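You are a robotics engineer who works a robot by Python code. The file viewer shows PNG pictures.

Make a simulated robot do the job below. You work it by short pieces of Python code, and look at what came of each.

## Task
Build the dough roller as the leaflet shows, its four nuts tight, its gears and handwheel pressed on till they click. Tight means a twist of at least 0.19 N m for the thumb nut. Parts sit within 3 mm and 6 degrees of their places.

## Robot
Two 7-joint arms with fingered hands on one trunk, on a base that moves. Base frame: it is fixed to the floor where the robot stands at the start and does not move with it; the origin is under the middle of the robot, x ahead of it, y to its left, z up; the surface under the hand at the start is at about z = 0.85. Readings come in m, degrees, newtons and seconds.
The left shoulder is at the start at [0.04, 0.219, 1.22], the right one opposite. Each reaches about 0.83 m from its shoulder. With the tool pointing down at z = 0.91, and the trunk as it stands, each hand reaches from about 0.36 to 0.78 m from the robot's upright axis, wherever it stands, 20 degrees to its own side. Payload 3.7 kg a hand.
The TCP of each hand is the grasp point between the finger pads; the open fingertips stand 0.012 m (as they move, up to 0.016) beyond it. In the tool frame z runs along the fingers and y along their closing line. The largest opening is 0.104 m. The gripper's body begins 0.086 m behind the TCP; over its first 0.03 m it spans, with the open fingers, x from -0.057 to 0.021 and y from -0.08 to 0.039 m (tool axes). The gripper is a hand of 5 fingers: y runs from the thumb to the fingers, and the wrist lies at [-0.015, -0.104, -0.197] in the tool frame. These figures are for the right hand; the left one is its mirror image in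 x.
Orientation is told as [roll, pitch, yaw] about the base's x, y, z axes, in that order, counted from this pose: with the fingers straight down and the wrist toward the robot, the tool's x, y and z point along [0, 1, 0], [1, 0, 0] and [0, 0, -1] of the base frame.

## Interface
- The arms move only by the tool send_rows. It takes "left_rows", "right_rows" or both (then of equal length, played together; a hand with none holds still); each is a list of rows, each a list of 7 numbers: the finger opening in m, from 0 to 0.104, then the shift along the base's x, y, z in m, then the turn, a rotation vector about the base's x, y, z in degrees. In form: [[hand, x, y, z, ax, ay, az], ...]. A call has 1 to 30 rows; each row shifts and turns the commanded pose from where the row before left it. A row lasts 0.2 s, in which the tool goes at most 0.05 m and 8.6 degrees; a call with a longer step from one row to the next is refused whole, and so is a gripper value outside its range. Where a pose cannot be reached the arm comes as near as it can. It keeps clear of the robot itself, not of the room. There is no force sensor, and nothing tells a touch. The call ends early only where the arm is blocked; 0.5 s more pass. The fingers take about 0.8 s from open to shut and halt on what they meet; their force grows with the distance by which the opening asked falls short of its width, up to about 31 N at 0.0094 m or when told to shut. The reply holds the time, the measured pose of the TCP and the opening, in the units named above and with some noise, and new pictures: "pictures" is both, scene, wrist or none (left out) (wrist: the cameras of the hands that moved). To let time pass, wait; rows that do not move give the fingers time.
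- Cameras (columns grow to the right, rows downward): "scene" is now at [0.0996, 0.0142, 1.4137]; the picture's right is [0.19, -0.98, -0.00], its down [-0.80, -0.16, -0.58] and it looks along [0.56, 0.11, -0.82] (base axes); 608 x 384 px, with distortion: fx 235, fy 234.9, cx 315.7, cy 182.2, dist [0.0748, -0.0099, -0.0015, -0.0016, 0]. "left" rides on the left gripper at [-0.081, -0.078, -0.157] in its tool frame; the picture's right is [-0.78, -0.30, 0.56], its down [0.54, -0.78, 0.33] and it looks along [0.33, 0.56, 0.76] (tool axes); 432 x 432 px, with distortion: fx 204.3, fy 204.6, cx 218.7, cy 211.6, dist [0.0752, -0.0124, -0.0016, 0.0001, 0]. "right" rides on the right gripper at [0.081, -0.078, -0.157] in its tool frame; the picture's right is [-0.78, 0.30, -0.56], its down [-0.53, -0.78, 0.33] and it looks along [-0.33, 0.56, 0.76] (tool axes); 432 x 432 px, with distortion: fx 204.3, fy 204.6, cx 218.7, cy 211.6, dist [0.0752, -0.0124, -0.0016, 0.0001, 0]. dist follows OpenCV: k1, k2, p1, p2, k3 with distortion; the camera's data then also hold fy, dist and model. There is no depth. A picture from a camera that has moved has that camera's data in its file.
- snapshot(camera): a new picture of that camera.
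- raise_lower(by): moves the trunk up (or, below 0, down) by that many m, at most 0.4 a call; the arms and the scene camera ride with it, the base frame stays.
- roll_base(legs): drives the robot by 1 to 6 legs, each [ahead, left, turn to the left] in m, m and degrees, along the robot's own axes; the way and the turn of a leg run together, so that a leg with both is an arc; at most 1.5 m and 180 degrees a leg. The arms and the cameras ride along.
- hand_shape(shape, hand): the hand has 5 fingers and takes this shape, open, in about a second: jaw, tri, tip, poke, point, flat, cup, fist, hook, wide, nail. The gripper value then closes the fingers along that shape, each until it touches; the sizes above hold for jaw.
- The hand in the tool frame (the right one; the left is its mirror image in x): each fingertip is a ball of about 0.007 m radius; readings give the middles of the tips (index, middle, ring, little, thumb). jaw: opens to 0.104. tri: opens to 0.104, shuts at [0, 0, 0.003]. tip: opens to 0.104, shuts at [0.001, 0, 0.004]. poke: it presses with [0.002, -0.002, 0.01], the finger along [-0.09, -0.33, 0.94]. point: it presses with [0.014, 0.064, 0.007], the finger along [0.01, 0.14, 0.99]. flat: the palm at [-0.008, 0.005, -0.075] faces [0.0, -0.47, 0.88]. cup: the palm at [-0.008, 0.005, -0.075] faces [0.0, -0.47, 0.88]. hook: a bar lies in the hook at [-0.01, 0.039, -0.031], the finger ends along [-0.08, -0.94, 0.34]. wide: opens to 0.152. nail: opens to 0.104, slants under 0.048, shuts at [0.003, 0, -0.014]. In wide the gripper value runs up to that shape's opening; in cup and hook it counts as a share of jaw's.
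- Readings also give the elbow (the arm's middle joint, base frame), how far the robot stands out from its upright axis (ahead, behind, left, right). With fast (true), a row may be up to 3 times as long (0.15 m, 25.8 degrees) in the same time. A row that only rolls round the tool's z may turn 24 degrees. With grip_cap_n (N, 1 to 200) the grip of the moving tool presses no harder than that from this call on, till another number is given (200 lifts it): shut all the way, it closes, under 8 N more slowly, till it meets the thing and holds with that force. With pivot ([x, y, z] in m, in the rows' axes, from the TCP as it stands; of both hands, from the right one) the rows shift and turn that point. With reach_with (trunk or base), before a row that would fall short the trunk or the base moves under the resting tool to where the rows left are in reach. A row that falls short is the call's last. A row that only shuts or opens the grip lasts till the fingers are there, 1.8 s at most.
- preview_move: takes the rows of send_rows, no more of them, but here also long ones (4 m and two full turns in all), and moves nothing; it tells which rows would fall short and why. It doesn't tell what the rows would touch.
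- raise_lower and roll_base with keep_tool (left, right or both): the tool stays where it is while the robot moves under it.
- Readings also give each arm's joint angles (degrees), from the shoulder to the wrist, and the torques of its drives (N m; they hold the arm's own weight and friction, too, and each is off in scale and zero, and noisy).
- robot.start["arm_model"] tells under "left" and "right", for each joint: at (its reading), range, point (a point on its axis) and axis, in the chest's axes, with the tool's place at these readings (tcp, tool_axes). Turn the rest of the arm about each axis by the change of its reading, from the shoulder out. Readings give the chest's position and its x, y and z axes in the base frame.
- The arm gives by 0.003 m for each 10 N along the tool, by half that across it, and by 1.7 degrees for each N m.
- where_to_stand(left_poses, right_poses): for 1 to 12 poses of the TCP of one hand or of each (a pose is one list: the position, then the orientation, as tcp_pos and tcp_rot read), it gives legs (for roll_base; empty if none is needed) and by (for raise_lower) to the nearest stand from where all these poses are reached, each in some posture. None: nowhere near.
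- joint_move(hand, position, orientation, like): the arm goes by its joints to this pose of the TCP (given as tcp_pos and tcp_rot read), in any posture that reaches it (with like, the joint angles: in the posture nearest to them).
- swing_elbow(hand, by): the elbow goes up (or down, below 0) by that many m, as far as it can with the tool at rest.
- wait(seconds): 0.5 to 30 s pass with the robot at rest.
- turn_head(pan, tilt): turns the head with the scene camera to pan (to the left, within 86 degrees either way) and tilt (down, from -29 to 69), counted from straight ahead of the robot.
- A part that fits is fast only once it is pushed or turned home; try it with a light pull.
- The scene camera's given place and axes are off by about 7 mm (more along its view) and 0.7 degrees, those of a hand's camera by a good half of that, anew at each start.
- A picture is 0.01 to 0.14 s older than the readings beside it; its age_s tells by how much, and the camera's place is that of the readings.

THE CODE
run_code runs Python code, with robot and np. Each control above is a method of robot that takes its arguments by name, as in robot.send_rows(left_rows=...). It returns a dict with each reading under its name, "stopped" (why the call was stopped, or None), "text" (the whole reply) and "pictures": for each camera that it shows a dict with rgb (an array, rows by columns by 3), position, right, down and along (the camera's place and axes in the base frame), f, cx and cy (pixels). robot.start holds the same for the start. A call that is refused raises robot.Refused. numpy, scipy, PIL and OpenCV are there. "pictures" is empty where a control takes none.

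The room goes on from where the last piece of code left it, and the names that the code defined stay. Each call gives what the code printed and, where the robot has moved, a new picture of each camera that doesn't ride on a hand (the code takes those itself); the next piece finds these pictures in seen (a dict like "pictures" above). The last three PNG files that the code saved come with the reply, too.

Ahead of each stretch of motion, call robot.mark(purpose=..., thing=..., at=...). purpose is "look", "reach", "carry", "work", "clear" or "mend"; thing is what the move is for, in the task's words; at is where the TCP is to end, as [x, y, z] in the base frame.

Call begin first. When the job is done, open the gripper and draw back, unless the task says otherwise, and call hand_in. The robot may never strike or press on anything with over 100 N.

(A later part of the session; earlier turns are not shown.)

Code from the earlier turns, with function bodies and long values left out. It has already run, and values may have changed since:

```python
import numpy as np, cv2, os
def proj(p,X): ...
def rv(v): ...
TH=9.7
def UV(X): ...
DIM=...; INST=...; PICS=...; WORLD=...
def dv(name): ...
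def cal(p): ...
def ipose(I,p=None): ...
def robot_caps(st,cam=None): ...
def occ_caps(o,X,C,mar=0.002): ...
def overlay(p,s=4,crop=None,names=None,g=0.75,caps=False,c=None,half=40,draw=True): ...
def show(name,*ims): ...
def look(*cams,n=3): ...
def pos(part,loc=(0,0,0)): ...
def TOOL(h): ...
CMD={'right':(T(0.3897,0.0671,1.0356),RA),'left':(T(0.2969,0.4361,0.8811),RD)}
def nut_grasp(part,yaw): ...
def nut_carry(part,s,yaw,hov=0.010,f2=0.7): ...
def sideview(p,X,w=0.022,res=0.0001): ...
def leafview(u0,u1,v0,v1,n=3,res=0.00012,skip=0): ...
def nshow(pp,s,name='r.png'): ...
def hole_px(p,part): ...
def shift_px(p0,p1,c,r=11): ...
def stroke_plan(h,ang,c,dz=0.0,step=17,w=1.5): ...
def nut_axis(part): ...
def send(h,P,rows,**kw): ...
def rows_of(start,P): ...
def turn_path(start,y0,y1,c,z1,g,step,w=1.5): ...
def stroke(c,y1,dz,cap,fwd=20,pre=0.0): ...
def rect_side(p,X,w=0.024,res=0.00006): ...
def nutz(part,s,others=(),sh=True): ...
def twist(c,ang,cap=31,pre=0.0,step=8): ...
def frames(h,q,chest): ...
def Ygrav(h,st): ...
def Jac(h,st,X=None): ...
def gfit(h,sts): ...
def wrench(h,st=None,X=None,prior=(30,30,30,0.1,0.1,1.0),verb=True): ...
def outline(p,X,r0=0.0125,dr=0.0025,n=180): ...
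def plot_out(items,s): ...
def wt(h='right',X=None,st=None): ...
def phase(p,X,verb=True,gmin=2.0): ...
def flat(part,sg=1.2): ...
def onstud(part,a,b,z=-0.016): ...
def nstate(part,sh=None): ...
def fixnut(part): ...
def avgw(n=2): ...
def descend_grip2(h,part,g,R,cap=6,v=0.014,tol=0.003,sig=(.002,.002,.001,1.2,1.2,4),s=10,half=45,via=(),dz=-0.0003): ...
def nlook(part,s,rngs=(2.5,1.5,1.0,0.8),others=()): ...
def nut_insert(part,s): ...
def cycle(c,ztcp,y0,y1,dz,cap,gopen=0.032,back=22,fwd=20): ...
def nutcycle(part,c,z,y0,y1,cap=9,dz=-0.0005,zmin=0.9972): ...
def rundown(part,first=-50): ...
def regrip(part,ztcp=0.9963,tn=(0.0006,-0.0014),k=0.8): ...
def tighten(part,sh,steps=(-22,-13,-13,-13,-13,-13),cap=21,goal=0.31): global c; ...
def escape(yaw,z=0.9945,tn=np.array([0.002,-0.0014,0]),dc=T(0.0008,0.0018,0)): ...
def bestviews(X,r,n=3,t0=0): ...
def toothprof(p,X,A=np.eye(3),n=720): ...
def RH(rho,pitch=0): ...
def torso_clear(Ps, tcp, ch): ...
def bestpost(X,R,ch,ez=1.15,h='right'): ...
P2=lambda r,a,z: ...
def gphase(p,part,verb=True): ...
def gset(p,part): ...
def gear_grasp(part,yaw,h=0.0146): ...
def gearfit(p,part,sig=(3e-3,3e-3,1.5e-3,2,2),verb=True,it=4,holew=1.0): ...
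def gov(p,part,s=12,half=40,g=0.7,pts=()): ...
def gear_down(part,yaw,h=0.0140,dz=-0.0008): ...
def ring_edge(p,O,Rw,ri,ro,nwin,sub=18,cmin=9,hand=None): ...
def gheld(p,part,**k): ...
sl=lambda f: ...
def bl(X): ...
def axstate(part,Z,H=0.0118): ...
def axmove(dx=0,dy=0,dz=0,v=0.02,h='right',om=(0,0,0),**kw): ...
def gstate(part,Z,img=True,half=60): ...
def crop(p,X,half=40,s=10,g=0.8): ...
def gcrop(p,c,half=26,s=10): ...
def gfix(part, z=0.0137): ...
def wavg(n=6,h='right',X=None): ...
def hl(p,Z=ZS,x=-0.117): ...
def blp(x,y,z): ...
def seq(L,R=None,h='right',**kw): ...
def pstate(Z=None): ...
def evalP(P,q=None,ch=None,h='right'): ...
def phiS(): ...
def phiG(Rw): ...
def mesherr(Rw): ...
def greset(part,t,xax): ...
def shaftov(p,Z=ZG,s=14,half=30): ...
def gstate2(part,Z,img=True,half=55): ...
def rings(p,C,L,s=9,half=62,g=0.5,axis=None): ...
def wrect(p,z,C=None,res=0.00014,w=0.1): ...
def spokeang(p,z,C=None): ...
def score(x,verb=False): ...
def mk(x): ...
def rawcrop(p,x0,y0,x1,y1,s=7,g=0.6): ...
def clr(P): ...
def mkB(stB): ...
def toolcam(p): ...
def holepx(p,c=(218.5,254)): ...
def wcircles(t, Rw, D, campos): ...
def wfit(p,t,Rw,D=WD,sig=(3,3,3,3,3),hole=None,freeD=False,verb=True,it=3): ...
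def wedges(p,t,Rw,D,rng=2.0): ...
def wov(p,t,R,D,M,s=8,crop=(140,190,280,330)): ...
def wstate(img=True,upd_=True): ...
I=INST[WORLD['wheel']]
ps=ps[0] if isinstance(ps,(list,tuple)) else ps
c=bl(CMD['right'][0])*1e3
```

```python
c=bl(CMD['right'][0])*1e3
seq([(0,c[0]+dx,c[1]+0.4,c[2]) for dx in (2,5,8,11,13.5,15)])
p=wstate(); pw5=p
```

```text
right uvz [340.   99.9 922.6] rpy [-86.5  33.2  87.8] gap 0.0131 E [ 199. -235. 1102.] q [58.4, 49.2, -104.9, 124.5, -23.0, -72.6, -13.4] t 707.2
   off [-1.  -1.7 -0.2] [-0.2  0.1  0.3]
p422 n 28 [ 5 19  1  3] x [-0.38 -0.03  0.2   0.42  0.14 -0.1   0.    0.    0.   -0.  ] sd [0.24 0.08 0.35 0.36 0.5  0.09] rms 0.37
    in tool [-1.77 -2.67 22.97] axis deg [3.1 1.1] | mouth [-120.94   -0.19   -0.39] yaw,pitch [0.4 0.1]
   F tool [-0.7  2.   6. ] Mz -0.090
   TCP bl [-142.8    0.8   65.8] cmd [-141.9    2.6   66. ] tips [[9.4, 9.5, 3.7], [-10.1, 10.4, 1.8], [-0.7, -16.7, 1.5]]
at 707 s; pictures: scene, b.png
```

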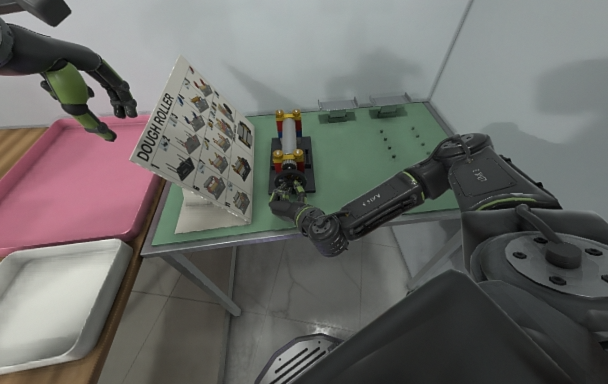

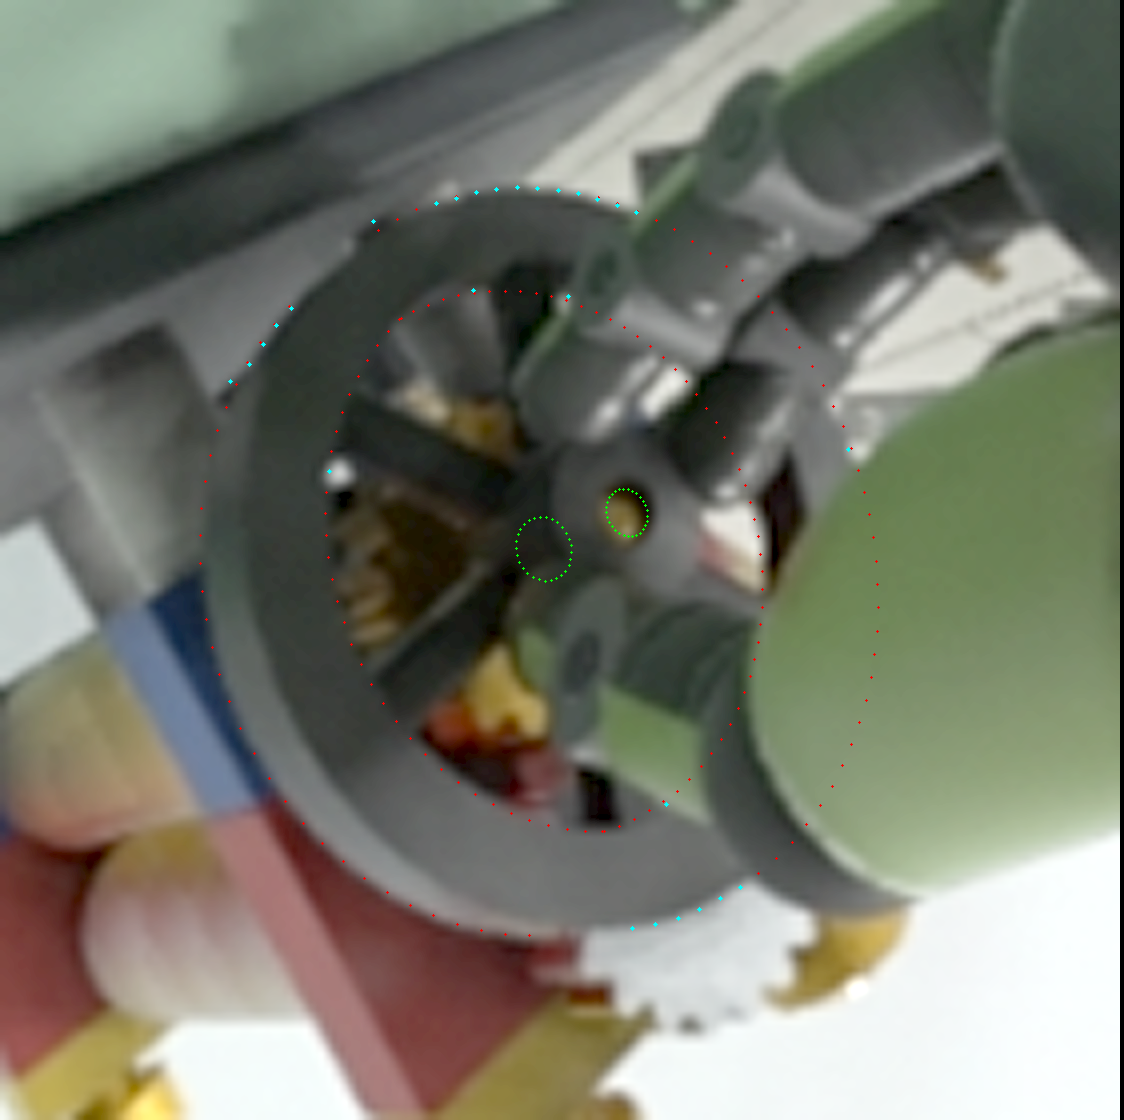

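```python
c=bl(CMD['right'][0])*1e3
seq([(0,c[0]+dx,c[1],c[2]) for dx in (1.5,3.5,5)],grip_cap_n=18)
p=wstate(img=False); pw6=p
show('b.png',rawcrop(pw5,185,220,255,290,s=12),rawcrop(p,185,220,255,290,s=12))
```

```text
right uvz [342.5 100.6 921.4] rpy [-86.3  33.1  87.8] gap 0.0112 E [ 204. -235. 1105.] q [58.6, 49.1, -104.7, 124.2, -22.5, -72.1, -13.5] t 708.1
   off [-3.6 -0.7 -1.4] [-0.2  0.3  0.2]
p423 n 32 [ 5 21  3  3] x [-0.97  0.09  0.87  1.19  2.04 -0.25  0.    0.   -0.    0.  ] sd [0.27 0.1  0.43 0.38 0.47 0.09] rms 0.46
    in tool [-0.38 -3.78 22.13] axis deg [1.  2.1] | mouth [-120.53   -0.4    -0.14] yaw,pitch [-1.7 -1.2]
   F tool [-0.4  5.1 14. ] Mz -0.138
   TCP bl [-140.4    1.7   64.6] cmd [-136.9    2.6   66. ] tips [[9.0, 8.1, 4.3], [-7.3, 10.2, 2.9], [-0.3, -17.3, 2.8]]
at 708 s; pictures: scene, b.png
```

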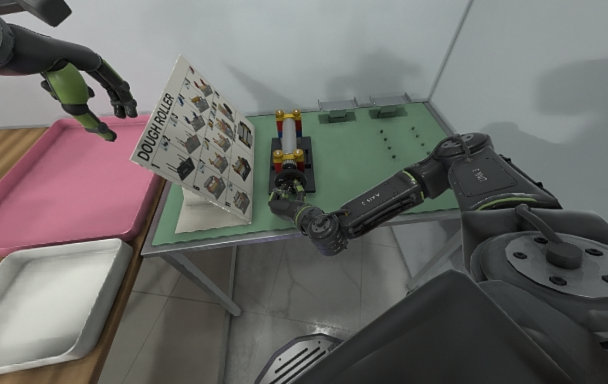

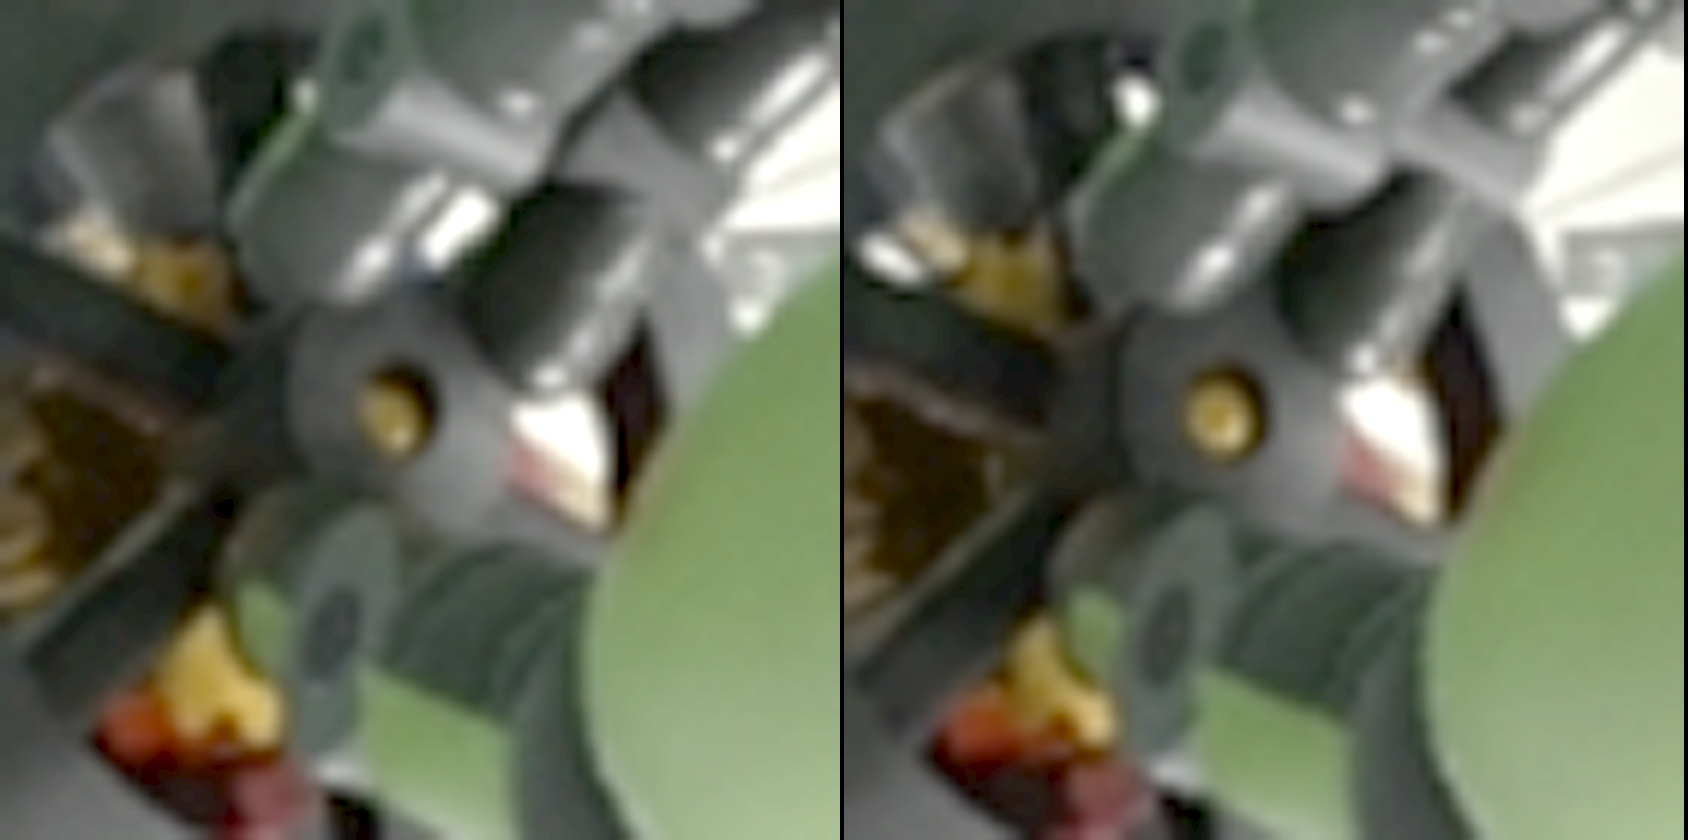

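```python
c=bl(CMD['right'][0])*1e3
seq([(0,c[0]+dx,c[1]-0.3,c[2]) for dx in (2.5,5,7)])
p=wstate(img=False); pw7=p
show('b.png',rawcrop(pw6,185,220,255,290,s=12),rawcrop(p,185,220,255,290,s=12))
```

```text
right uvz [342.9 102.4 922. ] rpy [-86.4  33.1  88. ] gap 0.0112 E [ 203. -233. 1106.] q [58.7, 49.0, -104.4, 123.6, -22.2, -71.6, -13.5] t 709.2
   off [-10.1   1.8  -0.8] [-0.2  0.2  0.4]
p424 n 29 [ 5 20  2  2] x [-0.45 -0.03  0.26 -1.24 -0.32 -0.16  0.    0.   -0.    0.  ] sd [0.23 0.08 0.31 0.34 0.46 0.07] rms 0.27
    in tool [-0.58 -4.31 21.84] axis deg [2.2 2.6] | mouth [-120.29    0.5     0.02] yaw,pitch [-1.2 -0.1]
   F tool [-0.5  2.8 19.5] Mz -0.015
   TCP bl [-140.2    3.5   65.2] cmd [-129.9    2.3   66. ] tips [[9.0, 8.1, 4.3], [-7.3, 10.2, 2.9], [-0.3, -17.3, 2.8]]
at 709 s; pictures: scene, b.png
```

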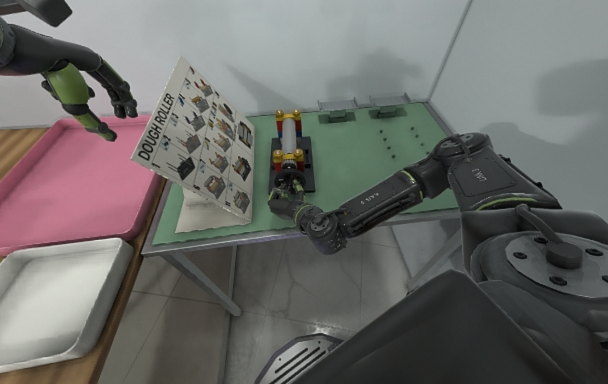

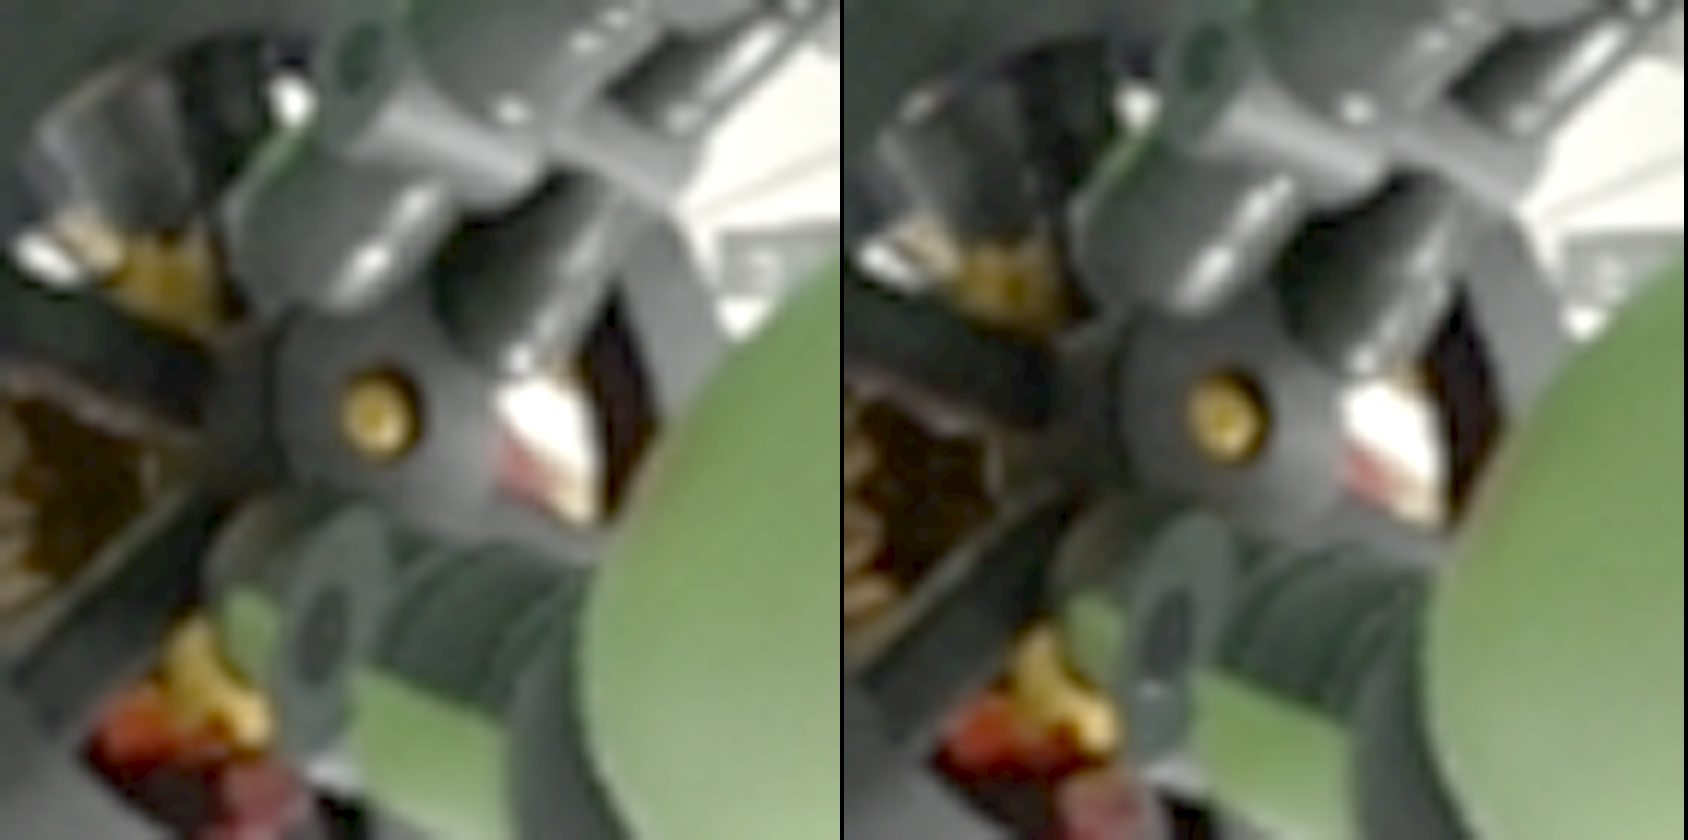

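```python
c=bl(CMD['right'][0])*1e3
seq([(0,c[0]+dx,c[1],c[2]) for dx in (2.5,5)])
p=wstate(img=False); pw8=p
show('b.png',rawcrop(pw7,185,220,255,290,s=12),rawcrop(p,185,220,255,290,s=12))
```

```text
right uvz [343.2 102.6 921.7] rpy [-86.1  33.   88.2] gap 0.0111 E [ 206. -231. 1105.] q [58.7, 49.1, -104.4, 123.3, -22.1, -70.8, -13.4] t 709.9
   off [-14.8   2.4  -1.1] [-0.1  0.5  0.5]
p425 n 29 [ 5 19  3  2] x [-0.06 -0.09 -0.15 -0.6  -0.4  -0.08  0.   -0.    0.   -0.  ] sd [0.23 0.08 0.32 0.36 0.44 0.08] rms 0.44
    in tool [-0.88 -4.42 21.97] axis deg [2.9 2.5] | mouth [-119.76    1.05   -0.05] yaw,pitch [-0.7  0.5]
   F tool [-0.1  5.2 28.9] Mz 0.039
   TCP bl [-139.8    3.7   64.9] cmd [-124.9    2.3   66. ] tips [[9.3, 7.5, 3.2], [-8.2, 10.2, 2.8], [-1.5, -18.2, 3.0]]
at 710 s; pictures: scene, b.png
```

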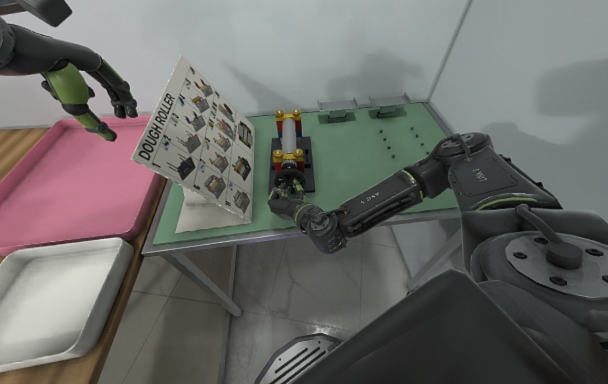

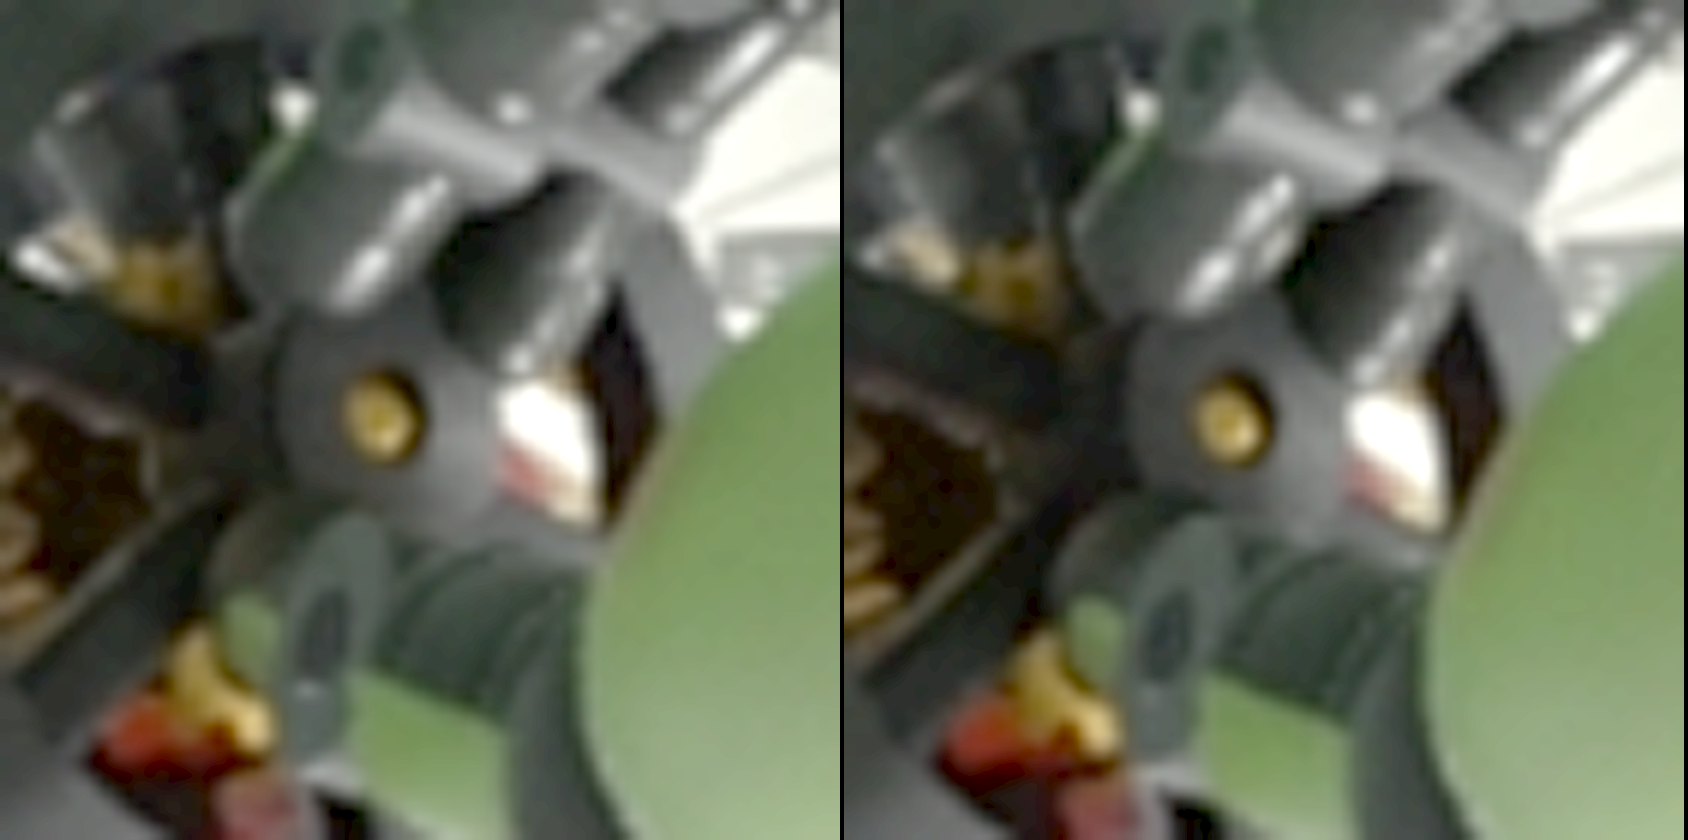

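```python
seq([(0,-131,2.8,66),(0,-138,3.6,66),(0,-143,4.0,66),(0,-146.2,4.0,66)],grip_cap_n=12)
p=wstate(img=False); pw9=p
show('b.png',rawcrop(pw8,185,220,255,290,s=12),rawcrop(p,185,220,255,290,s=12))
```

```text
right uvz [340.  102.4 921.7] rpy [-87.   33.1  86.9] gap 0.0107 E [ 200. -231. 1102.] q [57.6, 48.3, -104.2, 124.3, -23.3, -73.9, -14.0] t 711.1
   off [ 3.2 -0.9 -1.1] [-0.1 -0.3 -0.3]
p426 n 32 [ 7 21  3  1] x [ 0.42 -0.15 -1.1   2.21  0.17 -0.24 -0.   -0.   -0.    0.  ] sd [0.28 0.08 0.4  0.34 0.4  0.09] rms 0.50
    in tool [-0.61 -3.83 23.1 ] axis deg [1.  1.5] | mouth [-120.63    0.58   -0.06] yaw,pitch [-1.6 -1. ]
   F tool [-0.7  3.  -1.2] Mz -0.183
   TCP bl [-143.     3.3   64.9] cmd [-146.2    4.    66. ] tips [[9.3, 8.1, 3.2], [-9.4, 9.8, 4.0], [-0.3, -17.7, 2.6]]
at 711 s; pictures: scene, b.png
```

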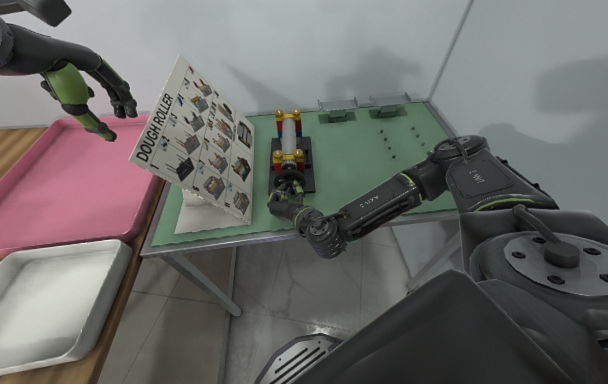

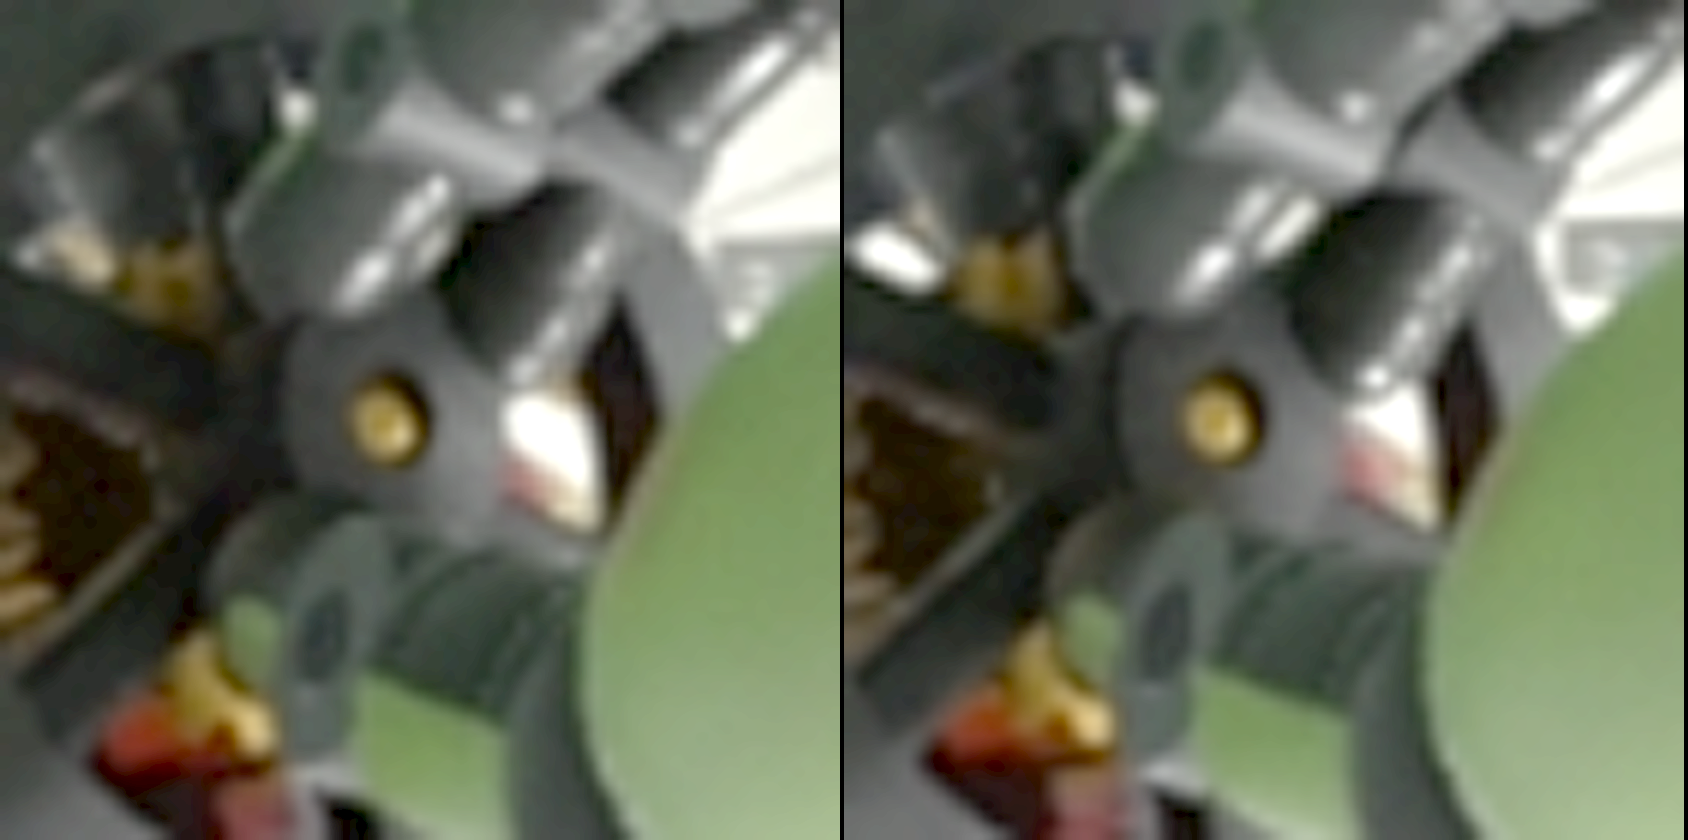

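```python
print({k:round(float(dv(k))*1e3,2) for k in DIM if k.lower().startswith(('t','s','b'))})
for n_ in('tray1','tray2'):
    t,R=ipose(INST[n_]); print(n_,(UV(t)*1e3).round(1),(UV(R.T)).round(3).tolist() if False else (rv([0,0,-TH])@R).round(3).tolist())
def views(X,r=0.06,maxd=0.5,cams=('left','right','scene')):
    out=[]
    for p_ in PL_():
        if p_['cam'] not in cams: continue
        q=cal(p_); d=X-q['position']; dist=np.linalg.norm(d)
        if d@q['along']<0.5*dist or dist>maxd: continue
        uv=proj(q,X[None])[0]; H,W=p_['rgb'].shape[:2]
        if not(15<uv[0]<W-15 and 15<uv[1]<H-15): continue
        occ=occ_caps(q['position'],X+np.array([[0,0,0],[0,r/2,0],[0,-r/2,0]]),robot_caps(p_['st'],p_['cam'])).sum()
        dd=UV(d); out.append((p_['id'],round(float(dist),3),round(float(np.degrees(np.arcsin(-d[2]/dist)))),round(float(np.degrees(np.arctan2(dd[1],dd[0])))),int(occ)))
    return sorted([o for o in out if o[4]<=1],key=lambda o:o[2])
def PL_(): return list(PICS.values()) if isinstance(PICS,dict) else PICS
def PP(i): return [x for x in PL_() if x['id']==i][0]
for n_ in('tray1','tray2'): print(n_,views(pos(n_,(0,0,-0.03)),maxd=0.75)[:45])
```

```text
{'blueH': 27.57, 'barW': 17.67, 'barL': 79.68, 'sw': 52.01, 'spR': 9.52, 'spH': 29.45, 'spr': 4.42, 'bL': 248.42, 'bW': 139.02, 'bH': 12.79, 'sl': 184.12, 'sH': 144.3, 'tL': 143.89, 'tW': 60.63, 'tT': 1.03, 'tabL': 60.0, 'tabT': 4.0, 'tabH': 60.0, 'tipL': 1.0, 'tipR': 3.02}
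tray1 [ 701.4 -106.8  922. ] [[0.007, -0.999, 0.045], [1.0, 0.008, 0.026], [-0.027, 0.045, 0.999]]
tray2 [ 698.7 -306.4  923.2] [[-0.002, -1.0, 0.022], [1.0, -0.002, -0.0], [0.0, 0.022, 1.0]]
tray1 [('p421', 0.55, 1, -11, 0), ('p167', 0.6, 13, -40, 0), ('p168', 0.602, 13, -40, 0), ('p169', 0.604, 15, -40, 0), ('p164', 0.607, 16, -40, 0), ('p132', 0.511, 17, 25, 0), ('p133', 0.511, 17, 25, 0), ('p12', 0.453, 19, 5, 0), ('p13', 0.453, 19, 5, 0), ('p9', 0.408, 21, 10, 0), ('p130', 0.522, 21, 25, 0), ('p11', 0.459, 22, 6, 0), ('p86', 0.525, 22, -37, 0), ('p87', 0.525, 22, -37, 0), ('p31', 0.494, 25, -23, 0), ('p32', 0.495, 25, -23, 0), ('p141', 0.532, 25, -37, 0), ('p7', 0.426, 27, 10, 0), ('p239', 0.548, 28, -44, 0), ('p240', 0.515, 30, -49, 0), ('p262', 0.525, 30, -39, 0), ('p263', 0.522, 30, -38, 0), ('p268', 0.517, 30, -40, 0), ('p271', 0.521, 30, -39, 0), ('p272', 0.509, 30, -41, 0), ('p277', 0.522, 30, -39, 0), ('p280', 0.521, 30, -38, 0), ('p281', 0.51, 30, -41, 0), ('p241', 0.507, 31, -50, 0), ('p264', 0.5, 31, -43, 0), ('p278', 0.508, 31, -42, 0), ('p279', 0.494, 31, -43, 0), ('p282', 0.501, 31, -43, 0), ('p30', 0.529, 32, -24, 0), ('p181', 0.324, 32, 3, 1), ('p222', 0.493, 32, -52, 0), ('p226', 0.495, 32, -52, 0), ('p232', 0.486, 32, -53, 0), ('p233', 0.489, 32, -53, 0), ('p242', 0.532, 32, -50, 0), ('p273', 0.492, 32, -44, 0), ('p283', 0.492, 32, -44, 0), ('p284', 0.483, 32, -44, 0), ('p285', 0.483, 32, -45, 0), ('p29', 0.538, 33, -23, 0)]
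tray2 [('p167', 0.738, 10, -52, 0), ('p168', 0.74, 10, -52, 0), ('p169', 0.742, 12, -52, 0), ('p164', 0.745, 13, -52, 0), ('p117', 0.493, 17, 4, 0), ('p118', 0.493, 17, 4, 0), ('p12', 0.477, 18, -21, 0), ('p13', 0.477, 18, -21, 0), ('p132', 0.465, 19, 1, 0), ('p133', 0.465, 19, 1, 0), ('p9', 0.422, 20, -20, 1), ('p239', 0.687, 22, -57, 0), ('p130', 0.477, 23, 1, 0), ('p240', 0.661, 23, -62, 0), ('p241', 0.654, 23, -62, 0), ('p262', 0.653, 23, -54, 0), ('p263', 0.65, 23, -54, 0), ('p268', 0.647, 23, -55, 0), ('p271', 0.649, 23, -54, 0), ('p277', 0.65, 23, -54, 0), ('p280', 0.649, 23, -54, 0), ('p222', 0.642, 24, -64, 0), ('p226', 0.644, 24, -64, 0), ('p230', 0.637, 24, -65, 0), ('p232', 0.635, 24, -65, 0), ('p233', 0.638, 24, -65, 0), ('p264', 0.636, 24, -57, 0), ('p272', 0.641, 24, -56, 0), ('p273', 0.628, 24, -58, 0), ('p278', 0.641, 24, -56, 0), ('p279', 0.63, 24, -58, 0), ('p281', 0.643, 24, -56, 0), ('p282', 0.636, 24, -57, 0), ('p283', 0.628, 24, -58, 0), ('p284', 0.62, 24, -59, 0), ('p147', 0.332, 25, -14, 0), ('p148', 0.331, 25, -14, 0), ('p242', 0.676, 25, -62, 0), ('p265', 0.612, 25, -61, 0), ('p269', 0.607, 25, -61, 0), ('p274', 0.61, 25, -61, 0), ('p285', 0.621, 25, -60, 0), ('p414', 0.528, 25, -35, 0), ('p115', 0.532, 26, 4, 0), ('p257', 0.595, 26, -62, 0)]
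at 711 s; pictures: none, as the robot has not moved
```

```python
def tv(i,n_,half=60,s=5,g=0.8,draw=False): return overlay(PP(i),s,c=pos(n_,(0,0,-0.025)),half=half,draw=draw,g=g)
show('a.png',tv('p12','tray1'),tv('p132','tray1'),tv('p181','tray1'))
show('b.png',tv('p117','tray2'),tv('p147','tray2'),tv('p167','tray1'))
print(sorted(views(pos('tray1',(0,0,-0.03)),maxd=0.4),key=lambda o:o[1])[:15]); print(sorted(views(pos('tray2',(0,0,-0.03)),maxd=0.4),key=lambda o:o[1])[:15])
```

```text
[('p288', 0.14, 73, -119, 0), ('p289', 0.141, 74, -120, 0), ('p290', 0.143, 73, -121, 0), ('p287', 0.172, 78, -111, 0), ('p97', 0.296, 36, 32, 0), ('p99', 0.296, 36, 32, 0), ('p93', 0.309, 39, 32, 0), ('p181', 0.324, 32, 3, 1), ('p298', 0.372, 45, -77, 0), ('p299', 0.373, 44, -76, 0), ('p295', 0.373, 45, -75, 0), ('p303', 0.374, 44, -76, 0), ('p301', 0.375, 44, -76, 0), ('p306', 0.375, 44, -29, 0), ('p321', 0.382, 42, -73, 0)]
[('p358', 0.176, 76, 16, 0), ('p323', 0.19, 79, 154, 0), ('p362', 0.22, 72, 3, 0), ('p96', 0.254, 33, -20, 0), ('p95', 0.255, 33, -20, 0), ('p289', 0.269, 30, -95, 0), ('p288', 0.27, 30, -95, 0), ('p290', 0.272, 30, -96, 0), ('p97', 0.274, 39, -20, 0), ('p99', 0.274, 39, -20, 0), ('p287', 0.287, 36, -94, 0), ('p93', 0.289, 42, -20, 0), ('p148', 0.331, 25, -14, 0), ('p147', 0.332, 25, -14, 0), ('p145', 0.368, 36, -14, 0)]
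at 711 s; pictures: a.png, b.png
```

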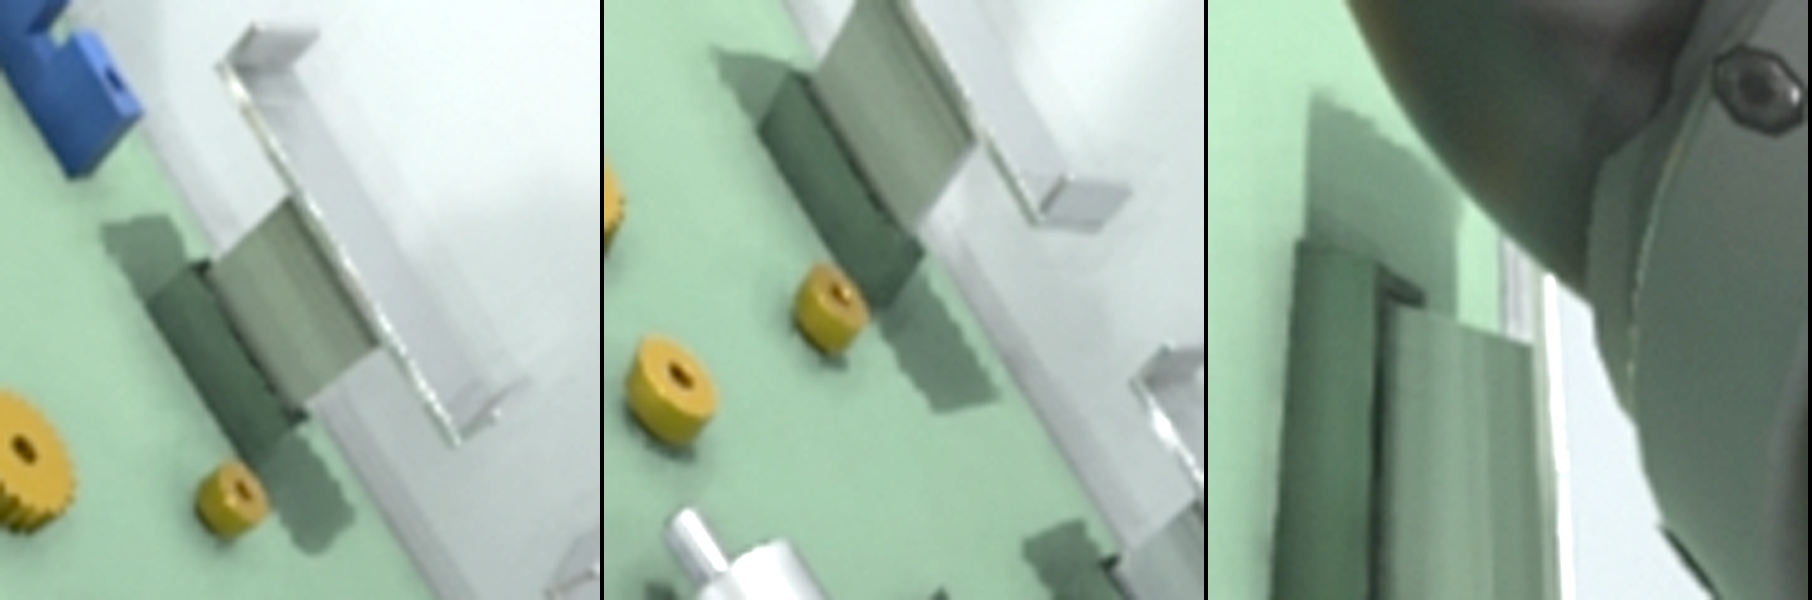

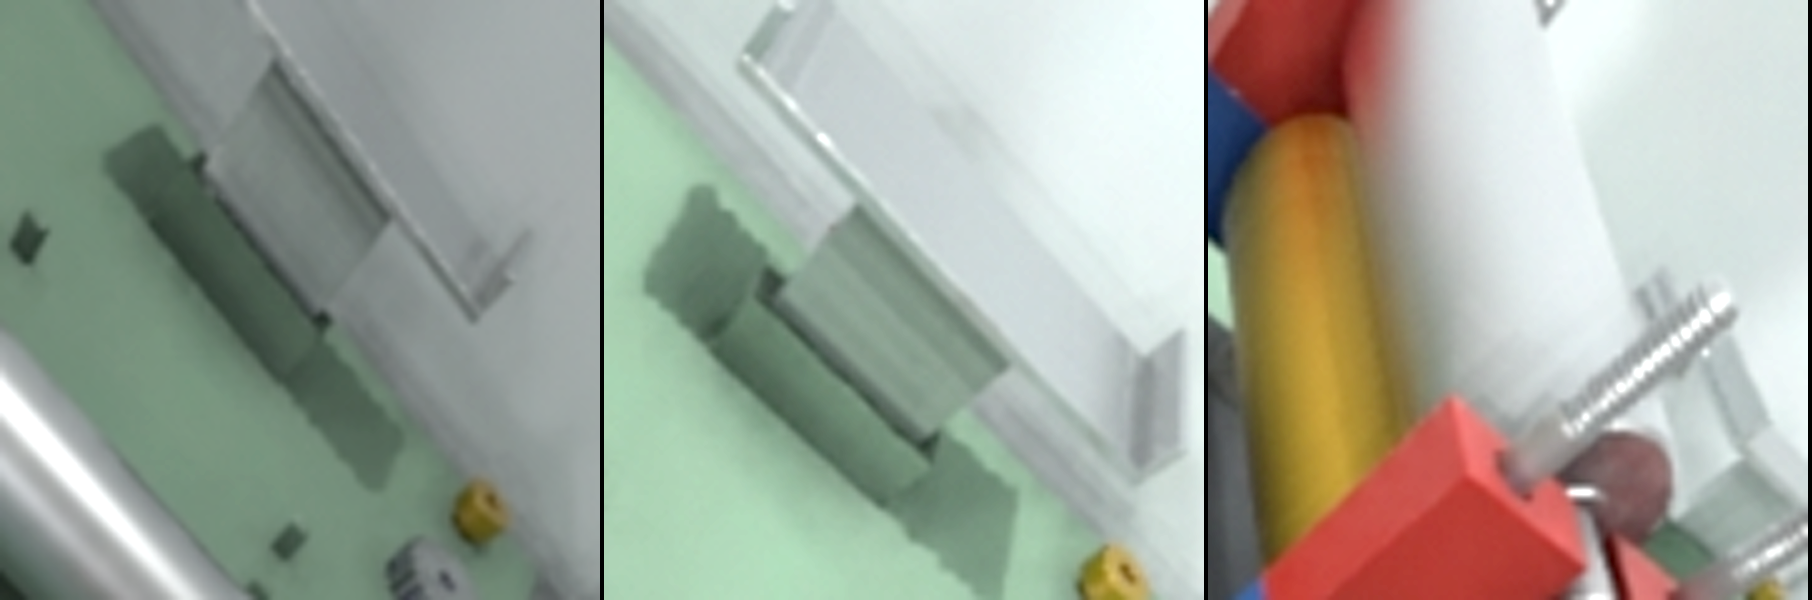

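```python
show('a.png',tv('p289','tray2',half=75,s=6),tv('p96','tray2',half=75,s=6))
show('b.png',tv('p97','tray1',half=75,s=6),tv('p414','tray2',half=50,s=9))
show('c.png',tv('p241','tray1',half=45,s=10),tv('p298','tray1',half=50,s=9))
```

```text
at 711 s; pictures: a.png, b.png, c.png
```

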